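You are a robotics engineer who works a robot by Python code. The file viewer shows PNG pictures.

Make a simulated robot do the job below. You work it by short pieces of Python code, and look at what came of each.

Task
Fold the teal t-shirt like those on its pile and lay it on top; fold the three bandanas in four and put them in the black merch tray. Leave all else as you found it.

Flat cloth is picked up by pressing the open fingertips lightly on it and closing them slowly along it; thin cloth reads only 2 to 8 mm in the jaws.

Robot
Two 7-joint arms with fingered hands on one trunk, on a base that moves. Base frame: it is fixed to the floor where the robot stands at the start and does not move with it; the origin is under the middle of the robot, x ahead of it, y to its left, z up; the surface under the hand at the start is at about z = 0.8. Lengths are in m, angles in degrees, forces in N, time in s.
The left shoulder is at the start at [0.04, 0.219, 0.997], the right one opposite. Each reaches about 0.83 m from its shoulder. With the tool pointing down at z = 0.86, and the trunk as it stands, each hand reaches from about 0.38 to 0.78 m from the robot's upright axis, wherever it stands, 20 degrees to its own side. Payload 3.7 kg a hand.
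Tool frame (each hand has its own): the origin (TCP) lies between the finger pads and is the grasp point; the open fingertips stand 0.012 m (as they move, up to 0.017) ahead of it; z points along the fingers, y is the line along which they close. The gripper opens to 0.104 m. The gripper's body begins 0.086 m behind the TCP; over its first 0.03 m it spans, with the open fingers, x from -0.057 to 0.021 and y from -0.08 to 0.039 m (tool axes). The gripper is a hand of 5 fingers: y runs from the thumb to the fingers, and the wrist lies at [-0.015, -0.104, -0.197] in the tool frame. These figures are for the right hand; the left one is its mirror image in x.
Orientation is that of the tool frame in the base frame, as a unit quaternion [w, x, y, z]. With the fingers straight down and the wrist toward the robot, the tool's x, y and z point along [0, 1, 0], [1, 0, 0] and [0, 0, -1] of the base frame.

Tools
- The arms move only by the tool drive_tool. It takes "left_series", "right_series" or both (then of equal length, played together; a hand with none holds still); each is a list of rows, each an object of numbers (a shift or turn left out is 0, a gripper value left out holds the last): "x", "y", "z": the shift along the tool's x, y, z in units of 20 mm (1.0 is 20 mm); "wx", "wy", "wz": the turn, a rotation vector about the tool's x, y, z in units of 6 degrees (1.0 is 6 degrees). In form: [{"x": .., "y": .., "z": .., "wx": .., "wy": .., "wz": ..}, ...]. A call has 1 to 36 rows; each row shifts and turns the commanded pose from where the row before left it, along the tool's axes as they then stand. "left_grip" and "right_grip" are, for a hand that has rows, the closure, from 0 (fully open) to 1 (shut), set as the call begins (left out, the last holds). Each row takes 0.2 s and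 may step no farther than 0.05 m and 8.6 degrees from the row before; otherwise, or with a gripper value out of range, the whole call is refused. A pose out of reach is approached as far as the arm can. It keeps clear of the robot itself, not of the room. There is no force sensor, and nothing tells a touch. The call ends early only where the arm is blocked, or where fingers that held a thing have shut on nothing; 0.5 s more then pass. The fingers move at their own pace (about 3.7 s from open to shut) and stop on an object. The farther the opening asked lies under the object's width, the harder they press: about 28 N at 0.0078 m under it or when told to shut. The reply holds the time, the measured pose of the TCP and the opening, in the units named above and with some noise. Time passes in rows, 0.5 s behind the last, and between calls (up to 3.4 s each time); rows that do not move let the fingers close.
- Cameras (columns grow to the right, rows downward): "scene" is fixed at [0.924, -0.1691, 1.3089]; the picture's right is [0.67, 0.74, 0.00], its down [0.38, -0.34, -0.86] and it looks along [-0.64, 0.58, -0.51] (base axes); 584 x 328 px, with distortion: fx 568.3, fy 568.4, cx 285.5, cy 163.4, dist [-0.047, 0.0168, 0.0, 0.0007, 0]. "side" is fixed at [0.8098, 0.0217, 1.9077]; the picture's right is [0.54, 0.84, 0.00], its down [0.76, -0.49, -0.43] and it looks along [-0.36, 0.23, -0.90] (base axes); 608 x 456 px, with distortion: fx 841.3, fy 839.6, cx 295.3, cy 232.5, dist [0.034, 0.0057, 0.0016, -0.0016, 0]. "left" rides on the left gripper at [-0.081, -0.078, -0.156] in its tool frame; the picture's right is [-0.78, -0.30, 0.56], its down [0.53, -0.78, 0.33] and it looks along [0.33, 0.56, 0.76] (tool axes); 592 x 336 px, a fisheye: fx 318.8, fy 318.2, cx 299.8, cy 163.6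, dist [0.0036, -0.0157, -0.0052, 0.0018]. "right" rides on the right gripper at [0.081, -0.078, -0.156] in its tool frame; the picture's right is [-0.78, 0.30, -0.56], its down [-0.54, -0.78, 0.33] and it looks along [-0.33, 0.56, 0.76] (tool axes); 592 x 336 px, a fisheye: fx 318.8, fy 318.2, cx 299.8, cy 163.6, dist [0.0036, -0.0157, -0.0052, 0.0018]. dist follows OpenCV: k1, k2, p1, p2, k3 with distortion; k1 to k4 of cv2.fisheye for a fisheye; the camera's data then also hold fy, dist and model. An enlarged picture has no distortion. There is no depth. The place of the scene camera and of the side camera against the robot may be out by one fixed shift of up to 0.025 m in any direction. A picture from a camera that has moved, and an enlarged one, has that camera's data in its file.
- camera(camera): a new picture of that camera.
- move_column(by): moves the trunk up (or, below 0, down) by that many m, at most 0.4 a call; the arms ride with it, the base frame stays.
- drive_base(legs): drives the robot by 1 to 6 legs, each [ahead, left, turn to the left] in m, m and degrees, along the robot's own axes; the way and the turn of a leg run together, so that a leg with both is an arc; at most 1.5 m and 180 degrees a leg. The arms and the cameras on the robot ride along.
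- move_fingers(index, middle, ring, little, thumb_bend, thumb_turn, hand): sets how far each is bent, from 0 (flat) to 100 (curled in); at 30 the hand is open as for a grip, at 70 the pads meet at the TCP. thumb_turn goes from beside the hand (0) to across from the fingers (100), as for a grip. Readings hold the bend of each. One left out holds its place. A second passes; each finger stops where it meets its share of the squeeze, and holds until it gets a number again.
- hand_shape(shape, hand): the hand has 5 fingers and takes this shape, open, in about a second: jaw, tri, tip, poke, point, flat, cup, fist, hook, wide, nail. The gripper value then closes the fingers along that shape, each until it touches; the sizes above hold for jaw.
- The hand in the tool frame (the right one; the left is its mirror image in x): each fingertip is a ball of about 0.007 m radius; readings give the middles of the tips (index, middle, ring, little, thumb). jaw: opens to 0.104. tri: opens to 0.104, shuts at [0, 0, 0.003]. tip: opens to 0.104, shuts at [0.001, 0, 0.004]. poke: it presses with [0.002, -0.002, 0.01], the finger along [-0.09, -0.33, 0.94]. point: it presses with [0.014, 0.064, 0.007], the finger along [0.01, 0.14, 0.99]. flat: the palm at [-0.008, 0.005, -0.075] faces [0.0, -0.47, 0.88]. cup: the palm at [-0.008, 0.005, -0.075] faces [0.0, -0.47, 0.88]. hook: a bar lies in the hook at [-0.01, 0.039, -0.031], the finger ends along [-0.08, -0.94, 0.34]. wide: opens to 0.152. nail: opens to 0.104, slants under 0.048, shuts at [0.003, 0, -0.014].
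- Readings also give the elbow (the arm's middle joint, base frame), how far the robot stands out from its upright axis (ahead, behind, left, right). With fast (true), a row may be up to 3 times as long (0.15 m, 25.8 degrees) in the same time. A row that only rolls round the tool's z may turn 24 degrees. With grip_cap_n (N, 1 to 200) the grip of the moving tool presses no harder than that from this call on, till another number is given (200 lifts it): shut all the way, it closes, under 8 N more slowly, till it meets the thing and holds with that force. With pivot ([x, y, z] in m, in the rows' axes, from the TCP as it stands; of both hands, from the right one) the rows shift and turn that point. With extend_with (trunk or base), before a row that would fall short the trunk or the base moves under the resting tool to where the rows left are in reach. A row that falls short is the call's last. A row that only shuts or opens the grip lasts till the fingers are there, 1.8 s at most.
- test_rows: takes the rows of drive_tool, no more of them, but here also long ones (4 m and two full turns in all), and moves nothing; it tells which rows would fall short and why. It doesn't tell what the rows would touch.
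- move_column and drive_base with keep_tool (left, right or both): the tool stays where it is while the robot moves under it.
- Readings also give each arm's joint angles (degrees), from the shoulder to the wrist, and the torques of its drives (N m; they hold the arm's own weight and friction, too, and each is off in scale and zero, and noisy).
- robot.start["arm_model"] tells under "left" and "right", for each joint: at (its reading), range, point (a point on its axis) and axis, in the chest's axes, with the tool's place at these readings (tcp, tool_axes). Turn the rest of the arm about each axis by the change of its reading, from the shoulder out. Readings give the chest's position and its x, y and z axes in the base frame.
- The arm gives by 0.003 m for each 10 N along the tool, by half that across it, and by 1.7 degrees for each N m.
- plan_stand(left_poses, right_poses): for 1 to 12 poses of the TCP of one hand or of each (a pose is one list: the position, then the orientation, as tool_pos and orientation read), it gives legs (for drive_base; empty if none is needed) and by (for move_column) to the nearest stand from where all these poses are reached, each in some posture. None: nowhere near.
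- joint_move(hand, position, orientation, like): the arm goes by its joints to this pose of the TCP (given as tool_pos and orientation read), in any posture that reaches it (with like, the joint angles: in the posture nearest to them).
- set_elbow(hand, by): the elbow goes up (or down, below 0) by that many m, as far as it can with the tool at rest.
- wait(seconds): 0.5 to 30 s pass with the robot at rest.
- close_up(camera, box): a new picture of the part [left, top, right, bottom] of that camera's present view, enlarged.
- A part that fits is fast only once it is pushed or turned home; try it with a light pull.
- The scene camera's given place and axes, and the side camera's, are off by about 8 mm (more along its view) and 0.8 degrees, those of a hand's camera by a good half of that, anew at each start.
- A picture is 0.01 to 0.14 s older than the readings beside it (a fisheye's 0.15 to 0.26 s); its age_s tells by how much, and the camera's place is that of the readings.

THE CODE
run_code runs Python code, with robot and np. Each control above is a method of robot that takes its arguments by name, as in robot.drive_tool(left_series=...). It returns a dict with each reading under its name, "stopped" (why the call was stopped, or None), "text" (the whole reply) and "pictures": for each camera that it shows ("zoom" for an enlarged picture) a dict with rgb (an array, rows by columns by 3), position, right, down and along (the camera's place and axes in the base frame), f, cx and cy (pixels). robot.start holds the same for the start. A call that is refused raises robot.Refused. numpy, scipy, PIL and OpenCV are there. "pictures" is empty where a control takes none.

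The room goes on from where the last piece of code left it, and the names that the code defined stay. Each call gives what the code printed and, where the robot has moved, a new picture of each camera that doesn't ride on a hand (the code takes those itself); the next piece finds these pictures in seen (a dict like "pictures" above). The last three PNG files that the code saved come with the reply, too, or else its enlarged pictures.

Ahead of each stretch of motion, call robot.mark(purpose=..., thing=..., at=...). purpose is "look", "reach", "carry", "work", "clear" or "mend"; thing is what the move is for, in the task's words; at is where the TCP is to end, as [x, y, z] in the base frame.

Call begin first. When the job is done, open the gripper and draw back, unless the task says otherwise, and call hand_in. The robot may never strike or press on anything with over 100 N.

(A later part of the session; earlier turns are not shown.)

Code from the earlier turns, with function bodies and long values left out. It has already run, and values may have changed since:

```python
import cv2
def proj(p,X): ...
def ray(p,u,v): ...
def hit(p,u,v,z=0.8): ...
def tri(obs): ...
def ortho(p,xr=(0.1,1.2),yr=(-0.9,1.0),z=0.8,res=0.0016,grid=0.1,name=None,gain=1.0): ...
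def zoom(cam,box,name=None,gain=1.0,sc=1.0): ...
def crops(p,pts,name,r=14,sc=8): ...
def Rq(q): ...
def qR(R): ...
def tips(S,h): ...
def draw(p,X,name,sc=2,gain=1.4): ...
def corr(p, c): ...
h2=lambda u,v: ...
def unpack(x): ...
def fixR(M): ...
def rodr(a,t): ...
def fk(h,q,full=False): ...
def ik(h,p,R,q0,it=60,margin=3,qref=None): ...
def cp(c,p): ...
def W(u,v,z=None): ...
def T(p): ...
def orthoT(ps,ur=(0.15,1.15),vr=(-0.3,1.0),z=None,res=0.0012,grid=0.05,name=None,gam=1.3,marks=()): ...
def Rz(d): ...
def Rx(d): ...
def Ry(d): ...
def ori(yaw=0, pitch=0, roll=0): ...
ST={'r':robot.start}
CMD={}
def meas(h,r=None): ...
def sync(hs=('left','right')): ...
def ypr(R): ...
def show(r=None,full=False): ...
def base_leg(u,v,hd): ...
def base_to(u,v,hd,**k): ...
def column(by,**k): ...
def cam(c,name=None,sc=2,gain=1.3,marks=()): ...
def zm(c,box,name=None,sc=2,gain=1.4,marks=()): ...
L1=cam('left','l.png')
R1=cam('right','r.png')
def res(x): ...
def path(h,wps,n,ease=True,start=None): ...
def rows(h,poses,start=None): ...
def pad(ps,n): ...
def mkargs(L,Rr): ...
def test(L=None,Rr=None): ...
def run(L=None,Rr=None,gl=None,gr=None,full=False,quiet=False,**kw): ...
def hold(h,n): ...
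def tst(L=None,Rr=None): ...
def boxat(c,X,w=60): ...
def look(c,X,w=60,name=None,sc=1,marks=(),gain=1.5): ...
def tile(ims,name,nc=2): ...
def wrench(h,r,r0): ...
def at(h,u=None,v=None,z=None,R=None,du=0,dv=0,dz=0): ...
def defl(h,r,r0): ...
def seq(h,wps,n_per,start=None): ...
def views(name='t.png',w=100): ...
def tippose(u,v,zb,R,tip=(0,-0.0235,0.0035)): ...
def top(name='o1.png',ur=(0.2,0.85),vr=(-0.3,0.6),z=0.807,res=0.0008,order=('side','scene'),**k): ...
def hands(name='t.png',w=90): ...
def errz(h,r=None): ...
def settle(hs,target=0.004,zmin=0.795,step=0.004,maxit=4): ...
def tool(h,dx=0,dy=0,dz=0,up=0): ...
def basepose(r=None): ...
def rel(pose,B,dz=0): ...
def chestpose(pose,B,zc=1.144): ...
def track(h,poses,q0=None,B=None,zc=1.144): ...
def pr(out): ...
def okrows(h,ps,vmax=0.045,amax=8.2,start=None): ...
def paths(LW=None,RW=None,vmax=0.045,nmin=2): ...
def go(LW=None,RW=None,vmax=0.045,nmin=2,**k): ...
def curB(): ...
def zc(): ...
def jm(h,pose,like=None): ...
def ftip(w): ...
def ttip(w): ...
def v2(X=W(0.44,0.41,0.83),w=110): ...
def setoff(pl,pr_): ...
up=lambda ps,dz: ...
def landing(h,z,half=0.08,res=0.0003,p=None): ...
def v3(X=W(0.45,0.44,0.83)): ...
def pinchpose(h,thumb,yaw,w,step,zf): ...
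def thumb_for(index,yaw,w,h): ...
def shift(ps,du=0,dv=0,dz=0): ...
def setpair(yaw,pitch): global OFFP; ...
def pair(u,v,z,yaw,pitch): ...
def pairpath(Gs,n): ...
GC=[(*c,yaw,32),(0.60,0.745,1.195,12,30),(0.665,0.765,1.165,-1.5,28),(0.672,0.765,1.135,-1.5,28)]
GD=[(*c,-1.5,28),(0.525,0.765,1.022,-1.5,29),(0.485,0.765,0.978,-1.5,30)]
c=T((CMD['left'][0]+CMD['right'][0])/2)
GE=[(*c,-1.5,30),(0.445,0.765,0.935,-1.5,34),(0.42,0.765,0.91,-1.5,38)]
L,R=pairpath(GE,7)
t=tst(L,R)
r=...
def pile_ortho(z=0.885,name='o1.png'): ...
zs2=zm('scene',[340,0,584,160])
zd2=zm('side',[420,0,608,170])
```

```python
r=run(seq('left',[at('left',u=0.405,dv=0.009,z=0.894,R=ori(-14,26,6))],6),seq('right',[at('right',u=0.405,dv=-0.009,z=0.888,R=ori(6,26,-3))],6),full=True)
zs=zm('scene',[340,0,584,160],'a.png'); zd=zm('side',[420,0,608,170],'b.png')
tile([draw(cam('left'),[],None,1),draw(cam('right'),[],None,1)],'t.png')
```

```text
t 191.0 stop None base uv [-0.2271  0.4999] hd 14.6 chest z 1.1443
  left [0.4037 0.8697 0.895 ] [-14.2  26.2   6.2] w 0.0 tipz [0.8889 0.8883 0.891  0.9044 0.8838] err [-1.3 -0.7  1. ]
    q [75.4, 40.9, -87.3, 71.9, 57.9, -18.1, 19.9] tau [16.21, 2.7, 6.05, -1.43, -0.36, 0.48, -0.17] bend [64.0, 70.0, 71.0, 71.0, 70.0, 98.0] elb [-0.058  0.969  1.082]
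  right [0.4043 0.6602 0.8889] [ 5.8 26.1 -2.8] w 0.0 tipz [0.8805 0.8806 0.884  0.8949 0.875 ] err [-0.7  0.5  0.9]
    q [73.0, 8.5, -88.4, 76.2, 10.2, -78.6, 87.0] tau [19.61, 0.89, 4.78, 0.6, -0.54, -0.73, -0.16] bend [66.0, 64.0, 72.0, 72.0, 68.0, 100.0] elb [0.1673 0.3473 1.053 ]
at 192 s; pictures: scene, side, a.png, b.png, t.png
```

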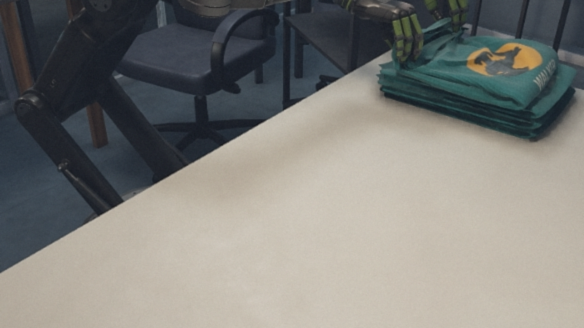

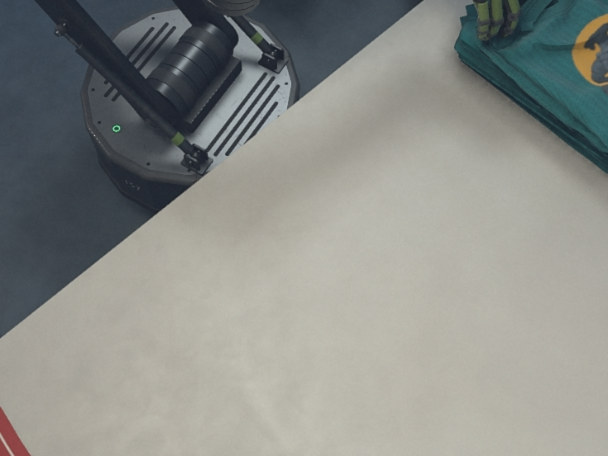

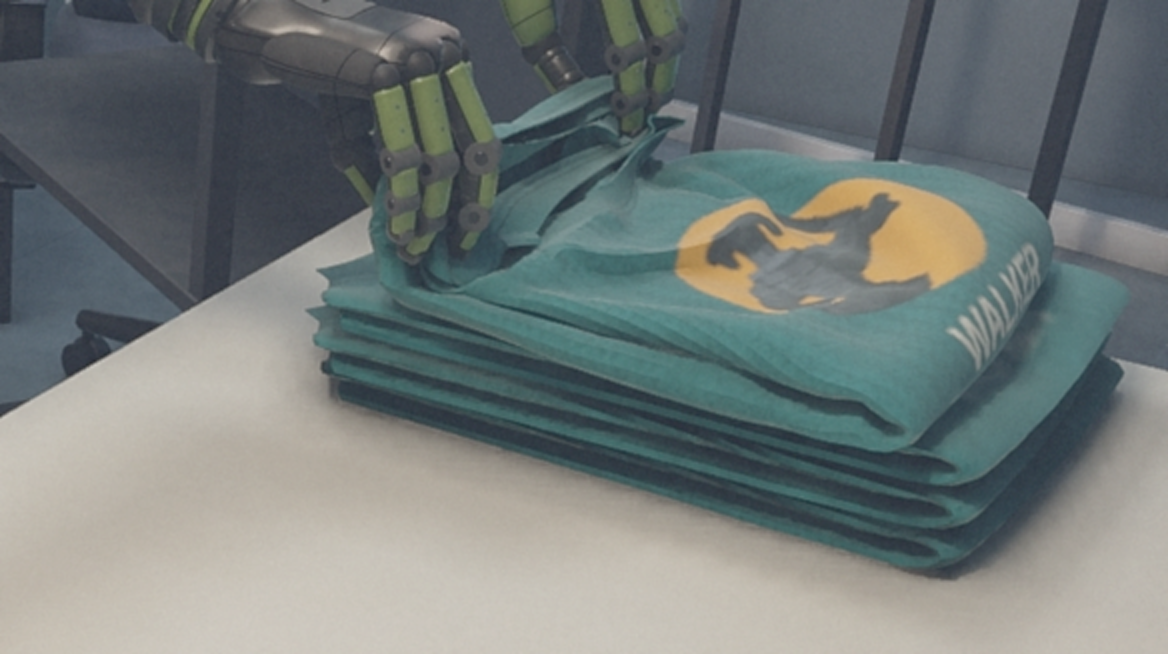

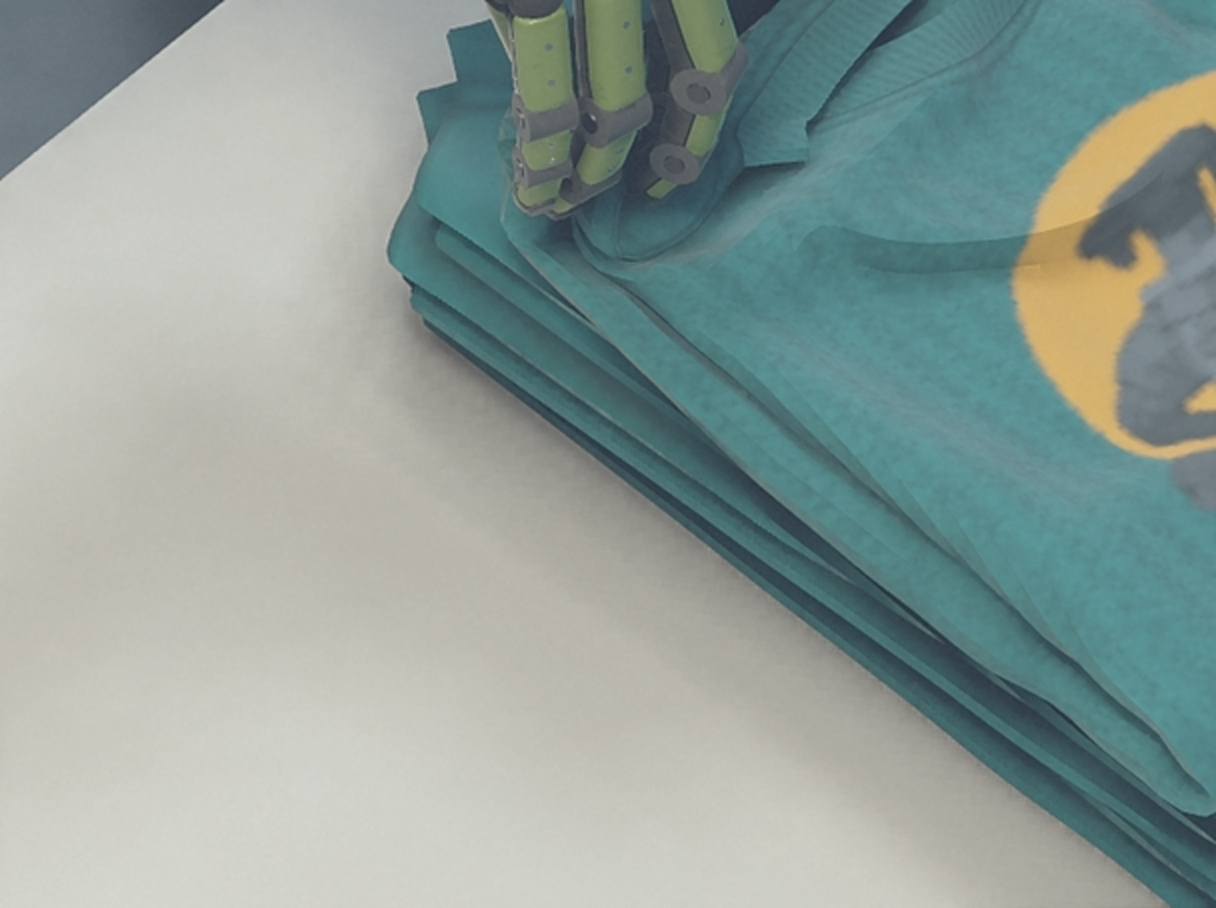

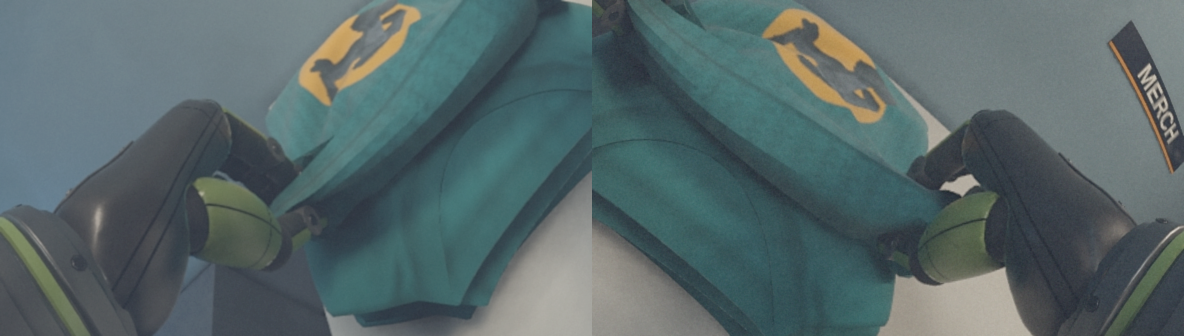

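```python
robot.mark(purpose='clear',thing='teal t-shirt',at=list(W(0.32,0.765,0.90)))
def fL(w): return (0.002,w/2+0.007,0.004)
def fR(w): return (-0.002,w/2+0.007,0.004)
Lp=seq('left',[tippose(0.418,0.868,0.885,ori(-10,10,2),fL(0.022)),tippose(0.42,0.868,0.881,ori(-6,-6),fL(0.045)),tippose(0.416,0.868,0.879,ori(-4,-14),fL(0.055)),tippose(0.392,0.868,0.878,ori(-4,-15),fL(0.055))],[4,4,3,4])
Rp=seq('right',[tippose(0.418,0.662,0.877,ori(5,10,-1),fR(0.022)),tippose(0.42,0.662,0.874,ori(4,-6),fR(0.045)),tippose(0.416,0.662,0.872,ori(4,-14),fR(0.055)),tippose(0.392,0.662,0.871,ori(4,-15),fR(0.055))],[4,4,3,4])
t=tst(Lp,Rp)
if 'short' not in t['text']:
    r=run(Lp,Rp,gl=0.47,gr=0.47,full=True)
def pv():
    zs=zm('scene',[340,0,584,160],'a.png'); zd=zm('side',[420,0,608,170],None)
    tile([draw(cam('left'),[],None,1),draw(cam('right'),[],None,1),draw(zd,[],None,1)],'t.png'); return zs,zd
zs,zd=pv()
```

```text
['every row is in reach']
t 196.2 stop None base uv [-0.2271  0.4999] hd 14.6 chest z 1.147
  left [0.3583 0.8674 0.8979] [ -4.  -15.    0.1] w 0.0552 tipz [0.8779 0.8788 0.8819 0.893  0.8967] err [-1.4 -0.9  0.1]
    q [88.5, 24.1, -93.8, 46.9, 90.2, -63.8, 4.3] tau [18.23, 0.34, 4.66, -0.87, -0.18, 0.34, -0.06] bend [48.0, 49.0, 49.0, 48.0, 49.0, 100.0] elb [0.0146 0.9038 1.1389]
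  right [0.3593 0.6617 0.8919] [  4.1 -15.   -0.1] w 0.0545 tipz [0.8731 0.8719 0.8759 0.8877 0.891 ] err [-0.4 -0.   1.1]
    q [77.4, 1.6, -71.8, 54.7, 50.1, -85.7, 60.1] tau [21.06, -1.58, 4.83, 0.49, -0.15, -0.06, -0.11] bend [49.0, 49.0, 49.0, 49.0, 50.0, 100.0] elb [0.1658 0.3853 1.0838]
at 197 s; pictures: scene, side, a.png, t.png
```

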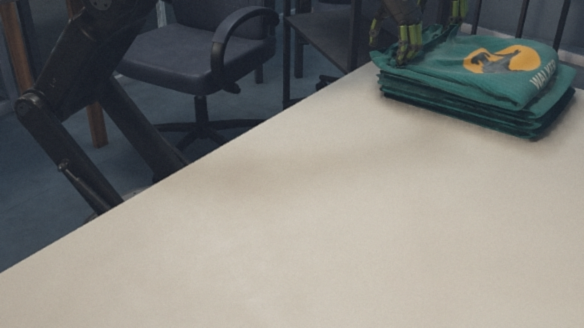

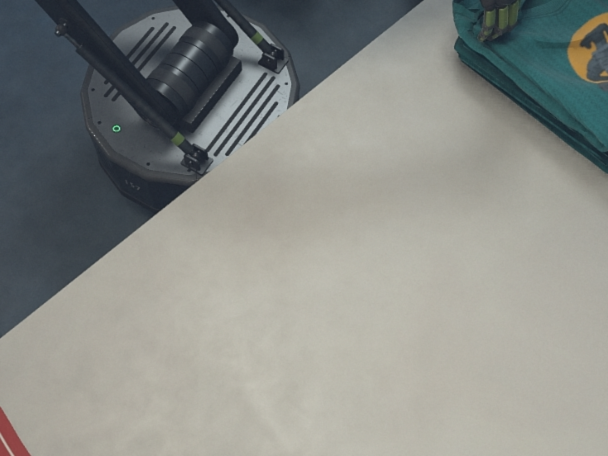

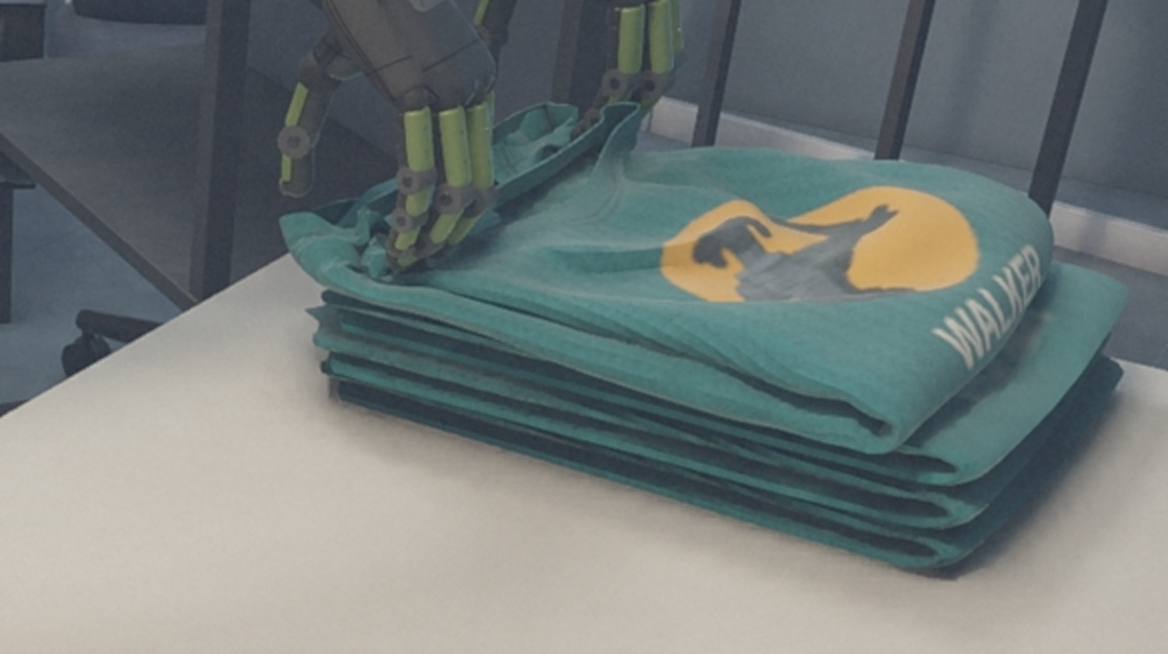

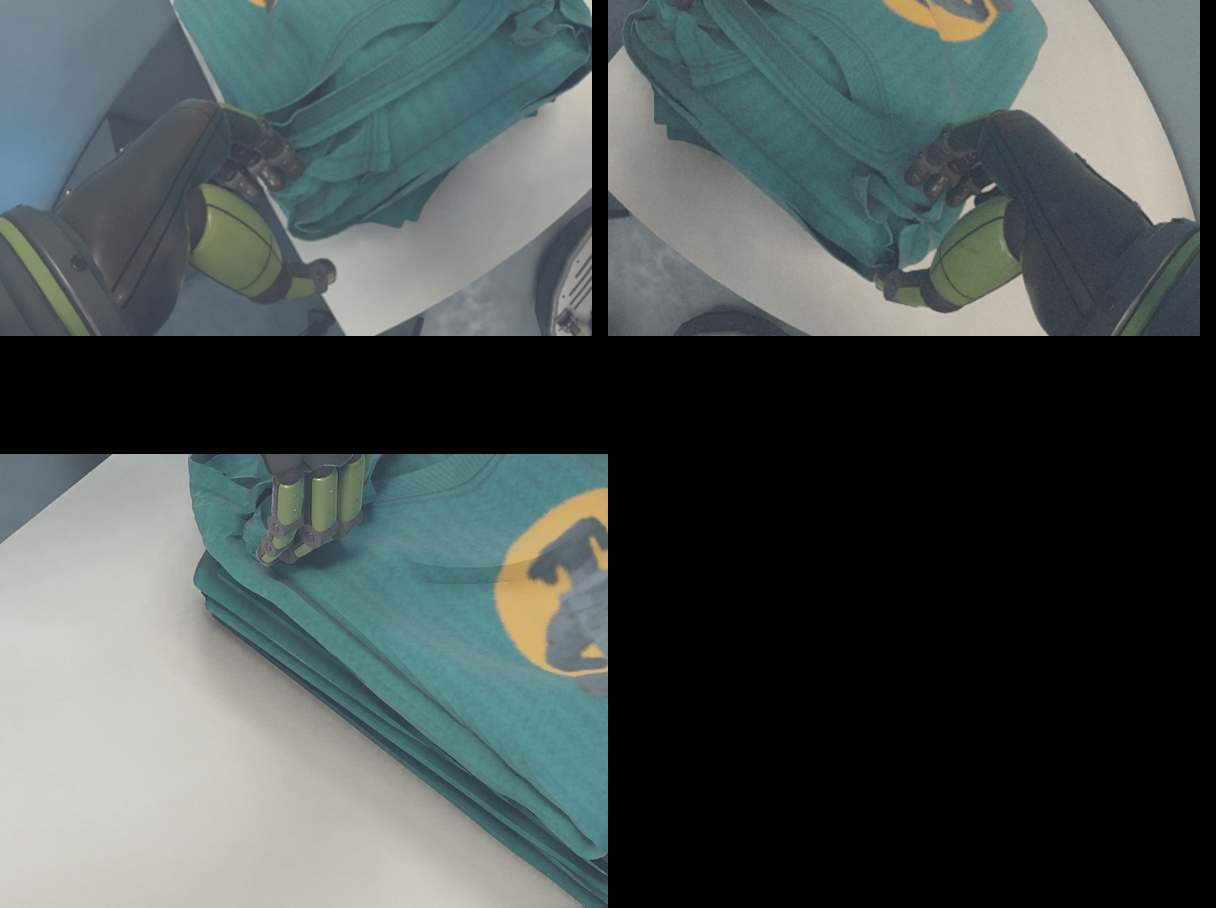

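```python
Lp=seq('left',[tippose(0.357,0.868,0.877,ori(-4,-15),fL(0.055))],[5])
Rp=seq('right',[tippose(0.357,0.662,0.871,ori(4,-15),fR(0.055))],[5])
r=run(Lp,Rp,full=True); zs,zd=pv()
```

```text
t 199.3 stop None base uv [-0.2271  0.4999] hd 14.6 chest z 1.147
  left [0.3233 0.8678 0.8971] [ -3.9 -15.    0.3] w 0.0552 tipz [0.8771 0.878  0.8812 0.8924 0.8959] err [-1.3 -0.4  0.3]
    q [89.1, 32.5, -94.7, 62.4, 86.8, -63.5, 12.4] tau [17.21, 0.4, 5.9, -0.71, -0.16, 0.36, -0.02] bend [48.0, 49.0, 49.0, 48.0, 49.0, 100.0] elb [-0.0148  0.9401  1.1421]
  right [0.3242 0.6617 0.8919] [  4.1 -15.   -0.2] w 0.055 tipz [0.8714 0.8719 0.8759 0.8878 0.891 ] err [-0.4 -0.   1.1]
    q [75.3, 4.5, -71.9, 66.1, 49.0, -90.4, 66.7] tau [20.75, -1.64, 4.85, 0.95, -0.29, 0.21, -0.08] bend [48.0, 49.0, 49.0, 49.0, 50.0, 100.0] elb [0.1676 0.3697 1.0733]
at 200 s; pictures: scene, side, a.png, t.png
```

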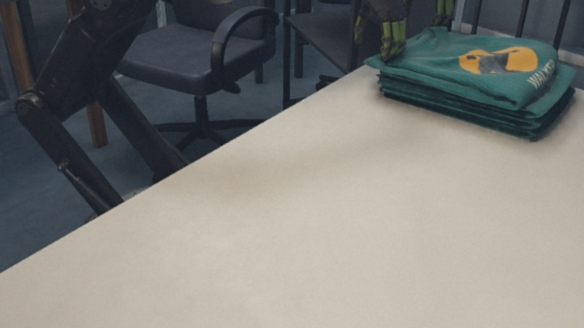

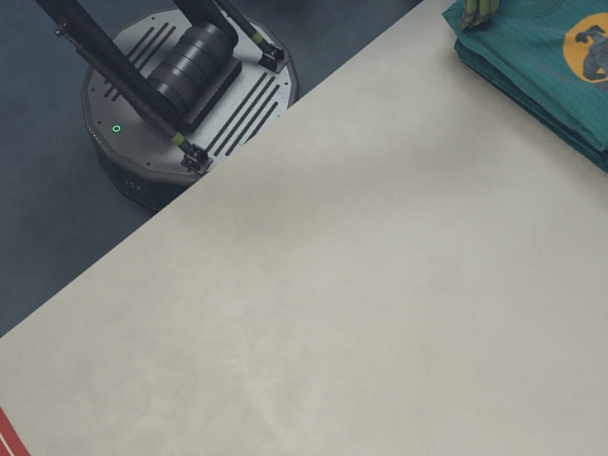

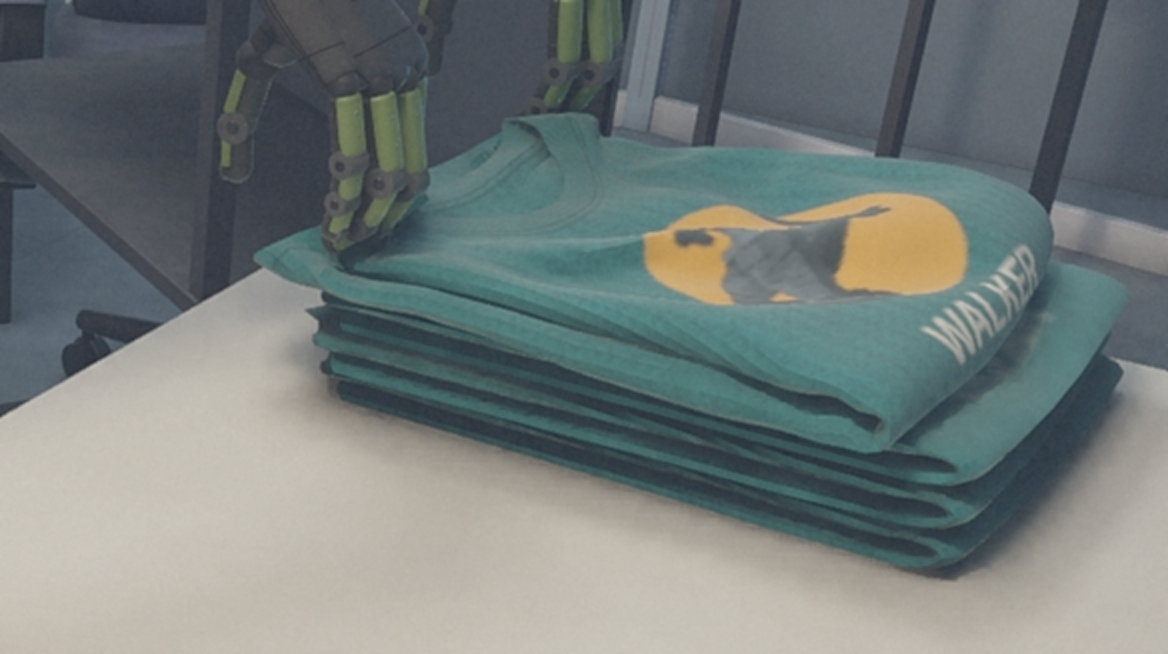

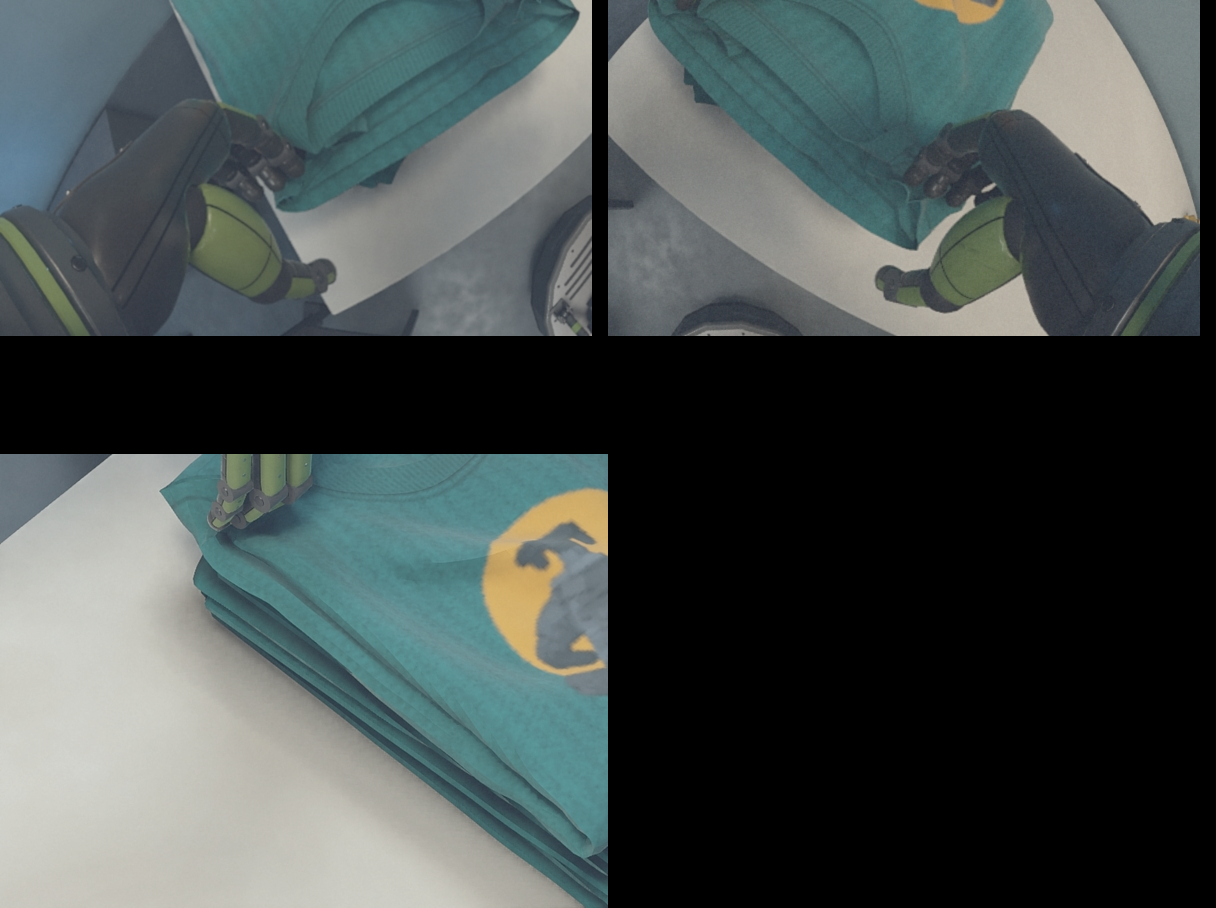

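```python
Lp=seq('left',[tippose(0.34,0.868,0.878,ori(-4,-15),fL(0.055)),tippose(0.335,0.866,0.90,ori(-4,-13),fL(0.055)),(W(0.36,0.865,0.985),ori(-6,0))],[3,2,4])
Rp=seq('right',[tippose(0.34,0.662,0.872,ori(4,-15),fR(0.055)),tippose(0.335,0.662,0.895,ori(4,-13),fR(0.055)),(W(0.36,0.64,0.985),ori(6,0))],[3,2,4])
t=tst(Lp,Rp); r=run(Lp,Rp,full=True); zs,zd=pv()
k=dict(ur=(0.26,0.76),vr=(0.55,1.0),res=0.0008,grid=0.05,z=0.88)
tile([orthoT(cam('left'),**k),orthoT(cam('right'),**k),orthoT(zs,**k),orthoT(zd,**k)],'o1.png')
```

```text
['every row is in reach']
t 204.5 stop None base uv [-0.2271  0.4999] hd 14.6 chest z 1.1458
  left [0.359  0.864  0.9858] [-6.1  0.2 -0. ] w 0.0552 tipz [0.9747 0.9757 0.9789 0.991  0.9754] err [-1.  -1.   0.8]
    q [94.5, 36.5, -90.3, 68.5, 84.5, -57.1, 13.2] tau [17.28, -0.68, 6.38, -1.23, -0.17, 0.61, -0.1] bend [48.0, 49.0, 49.0, 48.0, 49.0, 100.0] elb [-0.0324  0.9547  1.1671]
  right [0.3597 0.6395 0.986 ] [ 6.1  0.1 -0.1] w 0.0547 tipz [0.9749 0.9749 0.979  0.9919 0.9756] err [-0.3 -0.5  1. ]
    q [83.2, 11.1, -72.2, 77.9, 44.3, -91.7, 68.0] tau [21.19, 0.04, 5.65, 0.47, -0.59, 0.37, 0.01] bend [49.0, 49.0, 49.0, 49.0, 50.0, 100.0] elb [0.1811 0.3355 1.1149]
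at 204 s; pictures: scene, side, a.png, t.png, o1.png
```

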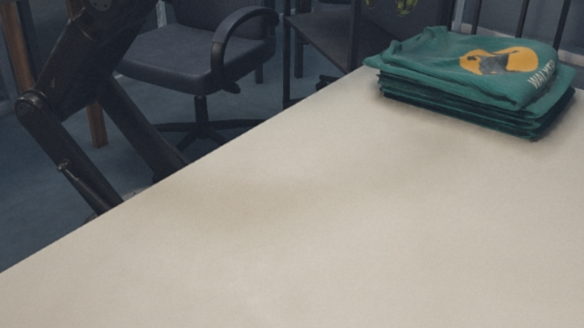

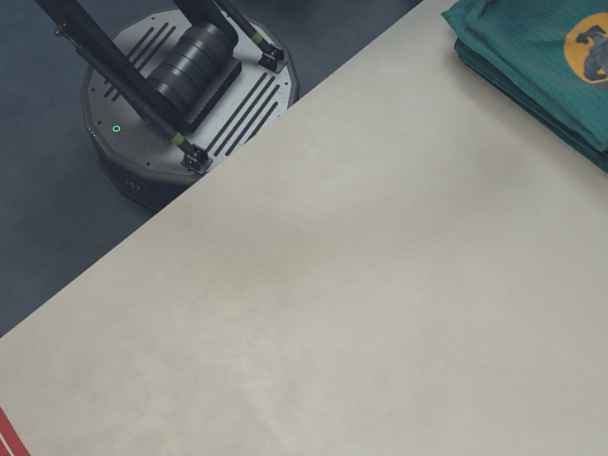

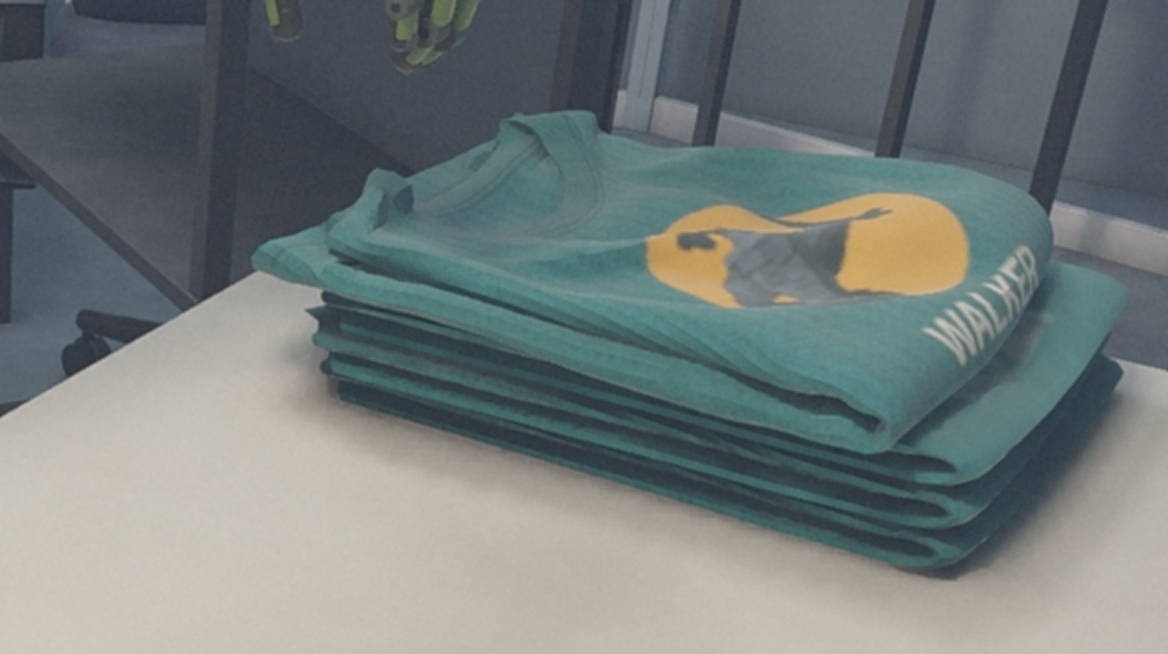

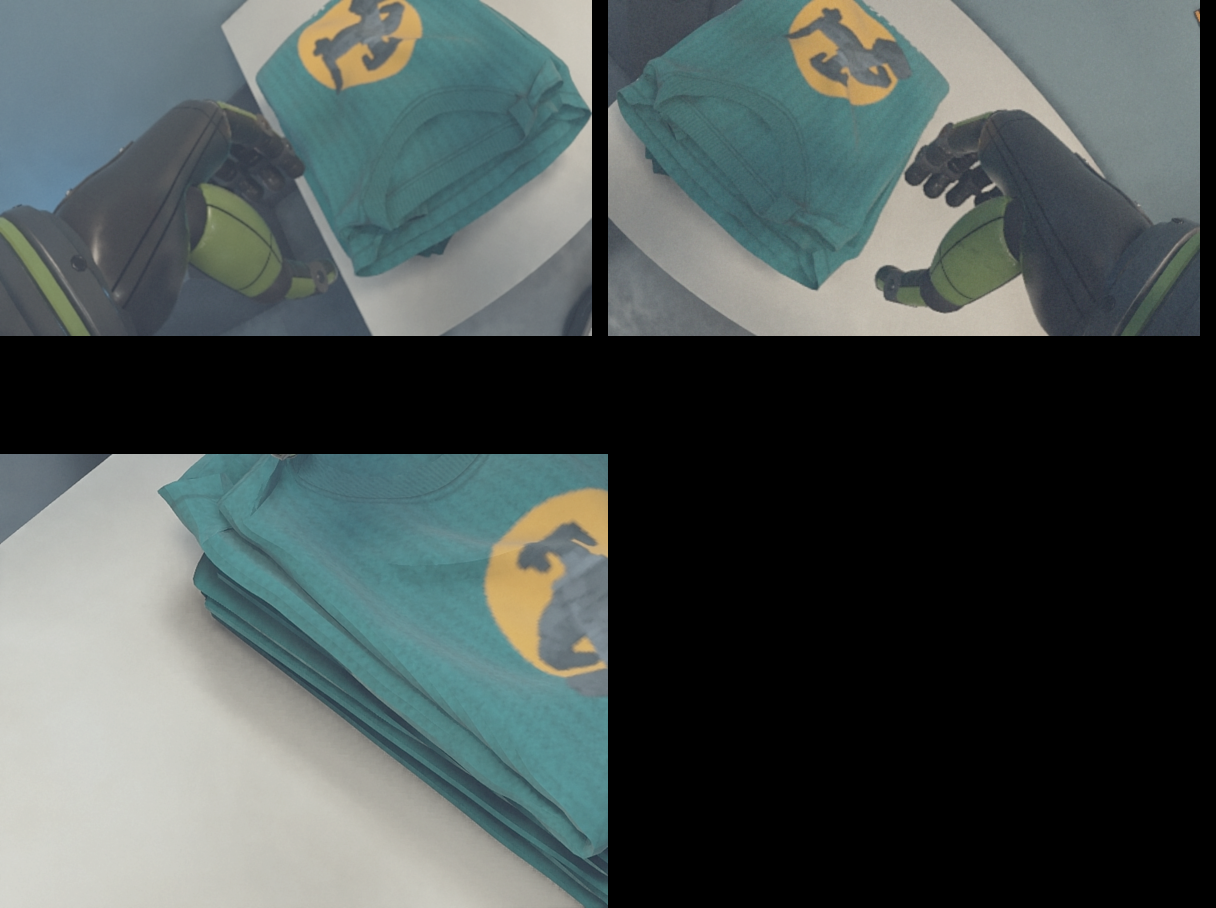

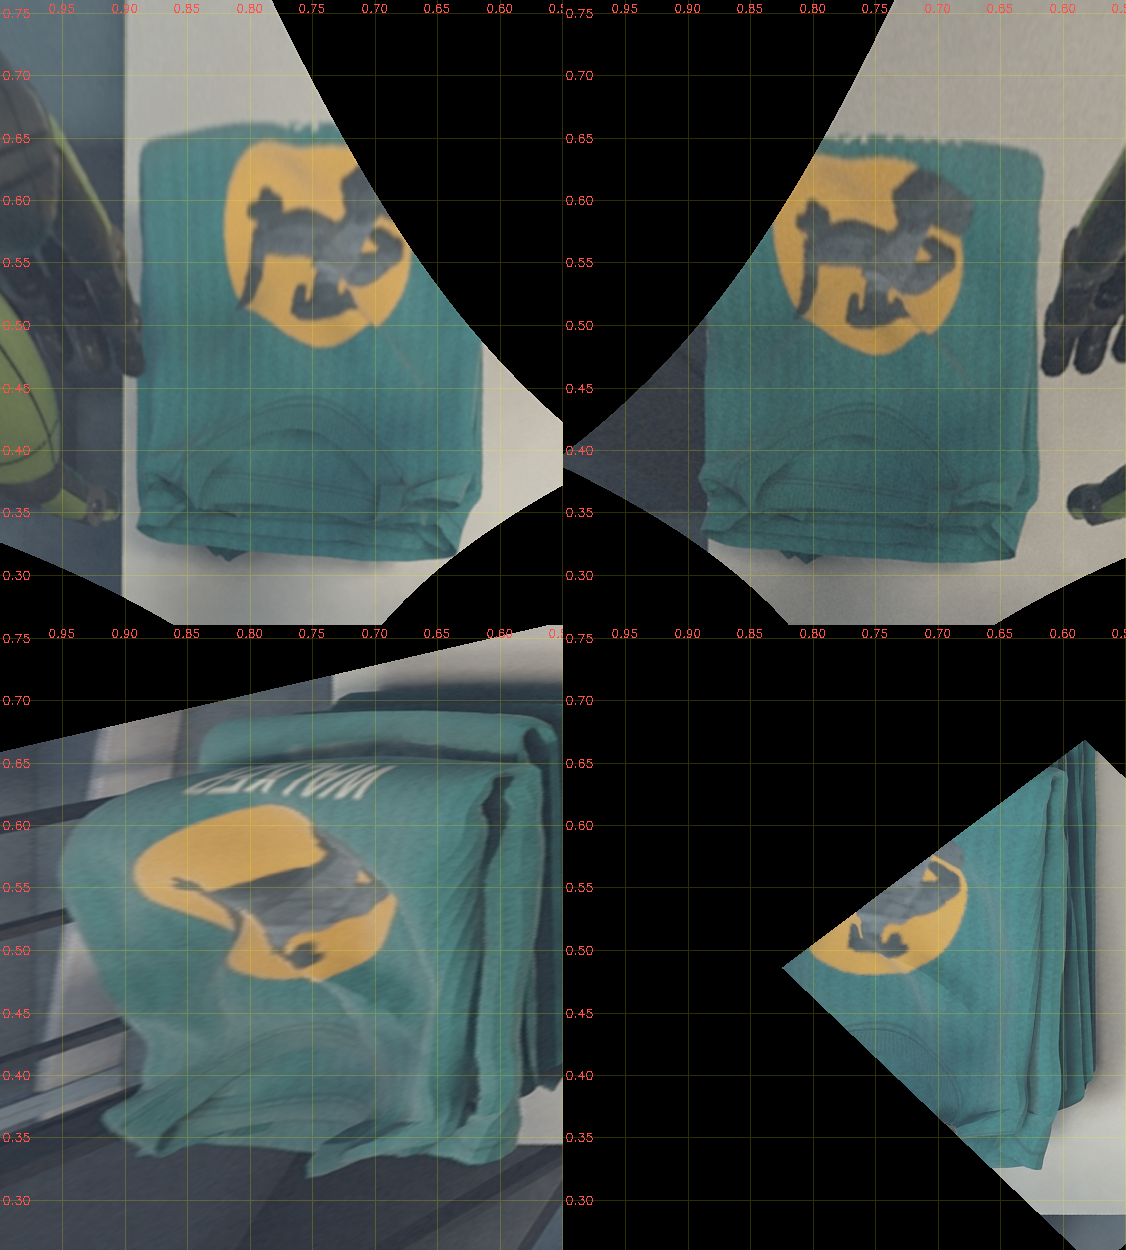

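```python
zl=zm('left',[230,0,592,300]); zr=zm('right',[0,0,362,300]); zs=zm('scene',[350,10,584,145])
def heightmap(ps,ur,vr,zs_,res=0.002,win=9):
    cost=[]
    for z in zs_:
        ims=[orthoT(p,ur,vr,z=z,res=res,grid=0,gam=1).astype('f4') for p in ps]
        f=[]
        for im in ims:
            g=np.log(im+8); g=np.dstack([g[...,0]-g[...,1],g.mean(2)]); g=g-cv2.GaussianBlur(g,(0,0),8); f.append(g)
        c=sum(np.abs(f[i]-f[j]).sum(2) for i in range(len(f)) for j in range(i))
        cost.append(cv2.GaussianBlur(c,(0,0),win/2))
    return np.array(zs_)[np.argmin(cost,0)]
tile([draw(zl,[],None,1),draw(zr,[],None,1)],'t.png'); draw(zs,[],'a.png')
Hm=heightmap([zr,zs],(0.3,0.68),(0.6,0.92),np.arange(0.86,0.925,0.002))
print(np.round(Hm[5::10,5::10],3))
```

```text
[[0.874 0.894 0.894 0.894 0.922 0.924 0.912 0.918 0.884 0.92  0.87  0.87
  0.872 0.872 0.872 0.874]
 [0.894 0.896 0.898 0.894 0.924 0.924 0.908 0.914 0.922 0.924 0.892 0.872
  0.872 0.894 0.896 0.898]
 [0.9   0.898 0.884 0.884 0.924 0.912 0.918 0.924 0.924 0.87  0.86  0.874
  0.872 0.872 0.902 0.904]
 [0.9   0.874 0.888 0.89  0.924 0.924 0.922 0.89  0.89  0.92  0.922 0.922
  0.92  0.878 0.914 0.908]
 [0.924 0.924 0.894 0.898 0.904 0.906 0.9   0.896 0.89  0.86  0.878 0.894
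  0.894 0.886 0.916 0.916]
 [0.904 0.908 0.902 0.904 0.908 0.904 0.91  0.896 0.86  0.862 0.89  0.92
  0.908 0.89  0.888 0.924]
 [0.886 0.86  0.9   0.902 0.908 0.89  0.888 0.892 0.892 0.88  0.878 0.92
  0.92  0.882 0.89  0.916]
 [0.884 0.908 0.888 0.894 0.924 0.924 0.906 0.908 0.892 0.888 0.88  0.882
  0.882 0.882 0.862 0.862]
 [0.924 0.924 0.88  0.892 0.886 0.86  0.884 0.924 0.924 0.92  0.88  0.88
  0.87  0.88  0.862 0.862]
 [0.916 0.918 0.876 0.884 0.884 0.886 0.886 0.884 0.924 0.924 0.868 0.88
  0.884 0.876 0.864 0.864]
 [0.904 0.912 0.868 0.876 0.884 0.886 0.886 0.884 0.88  0.86  0.868 0.872
  0.906 0.874 0.864 0.922]
 [0.906 0.914 0.864 0.874 0.882 0.89  0.88  0.882 0.882 0.884 0.888 0.9
  0.92  0.916 0.862 0.924]
 [0.91  0.916 0.86  0.874 0.88  0.884 0.878 0.886 0.876 0.878 0.906 0.898
  0.9   0.908 0.88  0.88 ]
 [0.876 0.88  0.864 0.868 0.876 0.878 0.88  0.866 0.872 0.876 0.89  0.878
  0.888 0.902 0.88  0.904]
 [0.868 0.86  0.862 0.872 0.886 0.876 0.86  0.866 0.872 0.872 0.876 0.878
  0.888 0.88  0.884 0.902]
 [0.916 0.916 0.86  0.862 0.914 0.876 0.924 0.924 0.86  0.924 0.924 0.924
  0.924 0.88  0.884 0.882]
 [0.888 0.914 0.86  0.9   0.91  0.92  0.92  0.924 0.92  0.92  0.924 0.924
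  0.924 0.86  0.862 0.862]
 [0.882 0.914 0.914 0.908 0.92  0.92  0.92  0.924 0.924 0.924 0.924 0.91
  0.918 0.86  0.86  0.9  ]
 [0.914 0.886 0.914 0.876 0.878 0.916 0.86  0.924 0.924 0.924 0.924 0.912
  0.922 0.922 0.924 0.91 ]]
at 204 s; pictures: t.png, a.png
```

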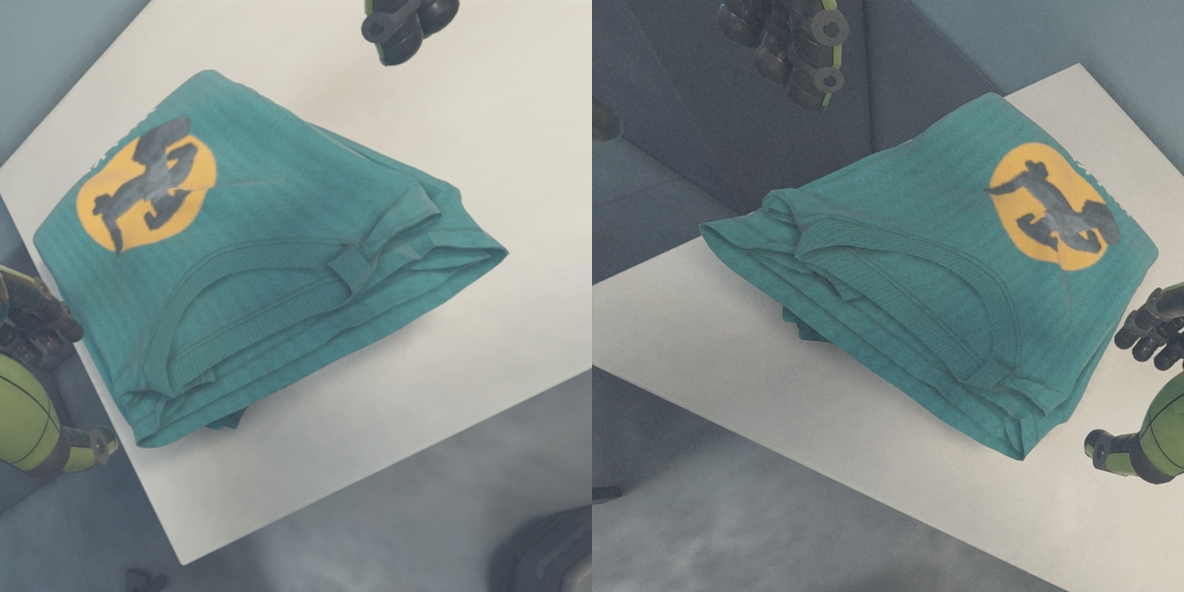

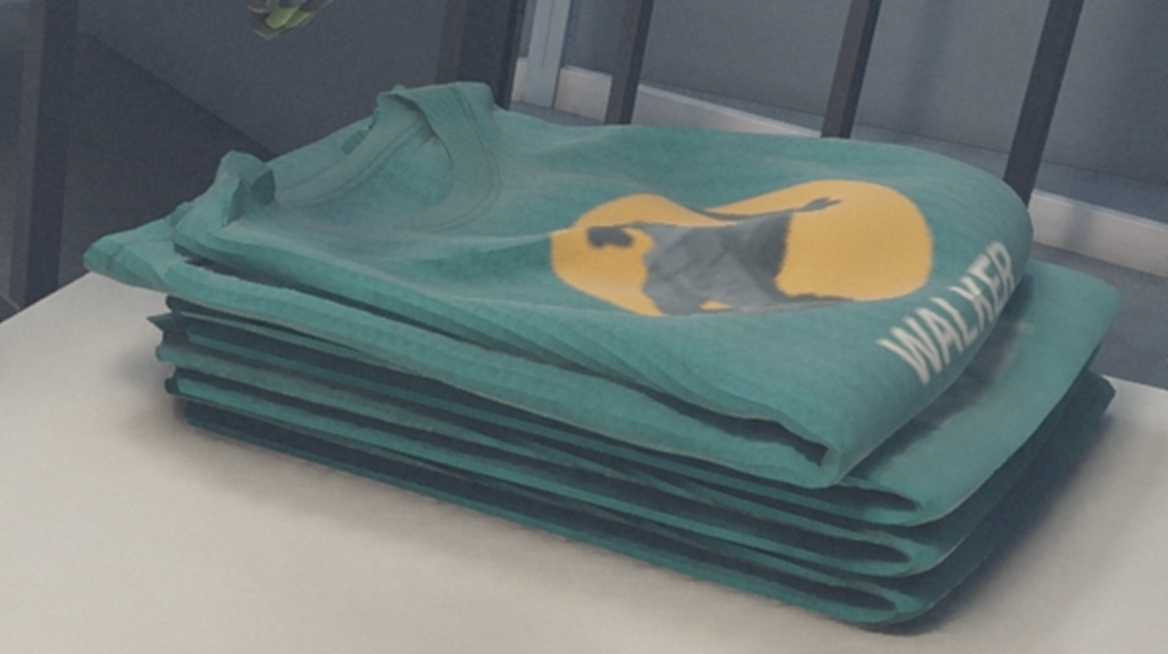

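```python
show()
pv()
```

```text
t 204.5 stop None base uv [-0.2271  0.4999] hd 14.6 chest z 1.1458
  left [0.359  0.864  0.9858] [-6.1  0.2 -0. ] w 0.0552 tipz [0.9747 0.9757 0.9789 0.991  0.9754] err [-1.  -1.   0.8]
  right [0.3597 0.6395 0.986 ] [ 6.1  0.1 -0.1] w 0.0547 tipz [0.9749 0.9749 0.979  0.9919 0.9756] err [-0.3 -0.5  1. ]
at 204 s; pictures: a.png, t.png
```

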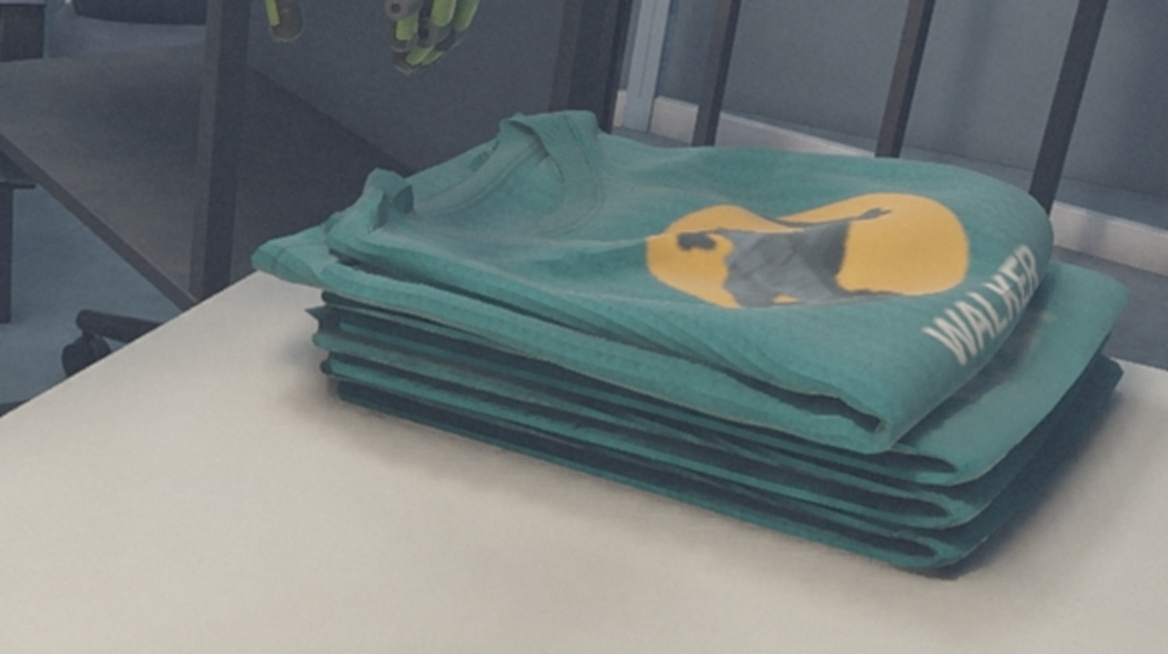

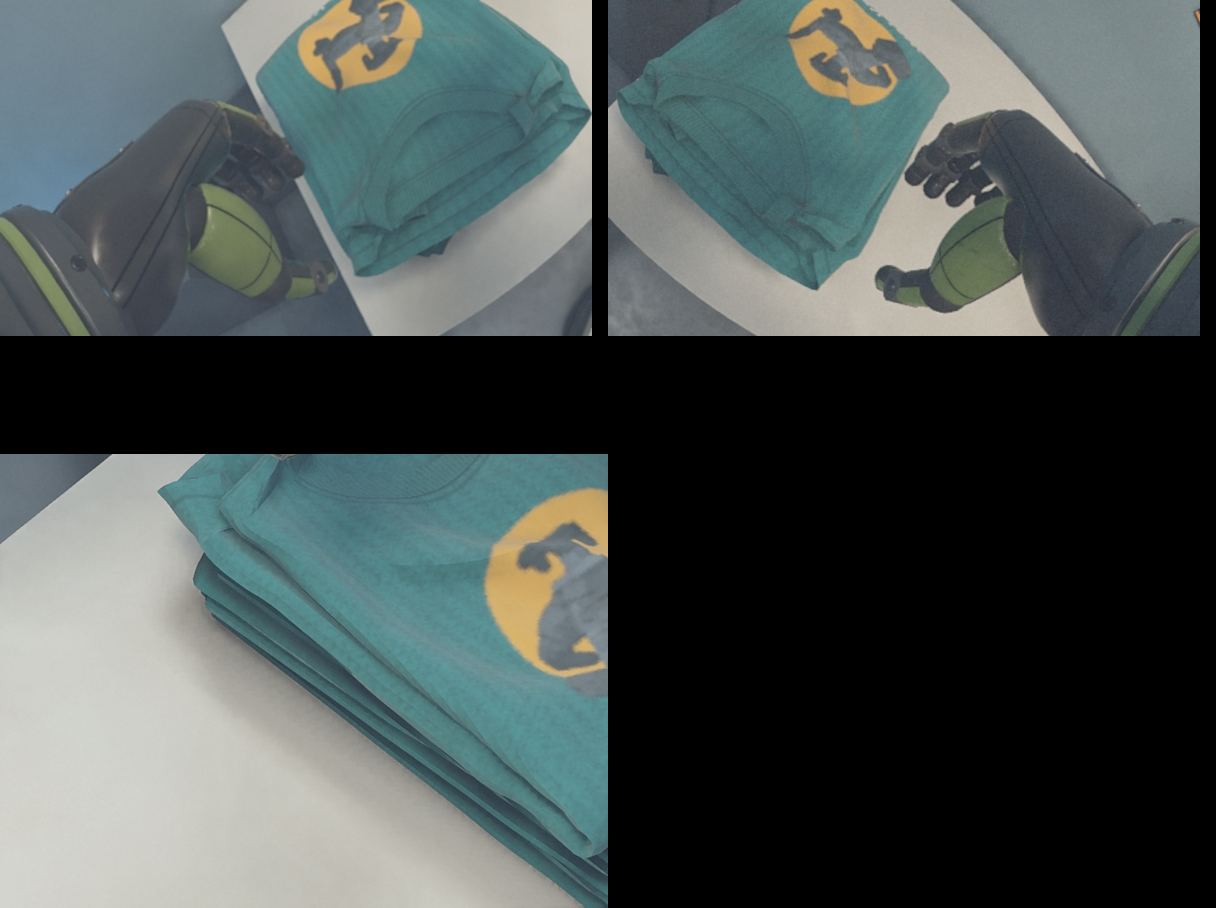

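```python
tile([draw(cp(c,robot.start['pictures'][c]),[],None,1) for c in ['left','right','scene','side'] if c in robot.start['pictures']],'t.png')
print(robot.start['left_tool_pos'],robot.start['right_tool_pos'])
tile([draw(L1,[],None,1),draw(R1,[],None,1)],'a.png')
```

```text
[0.3535, 0.4585, 1.0111] [0.5452, -0.0281, 0.9302]
at 204 s; pictures: t.png, a.png
```

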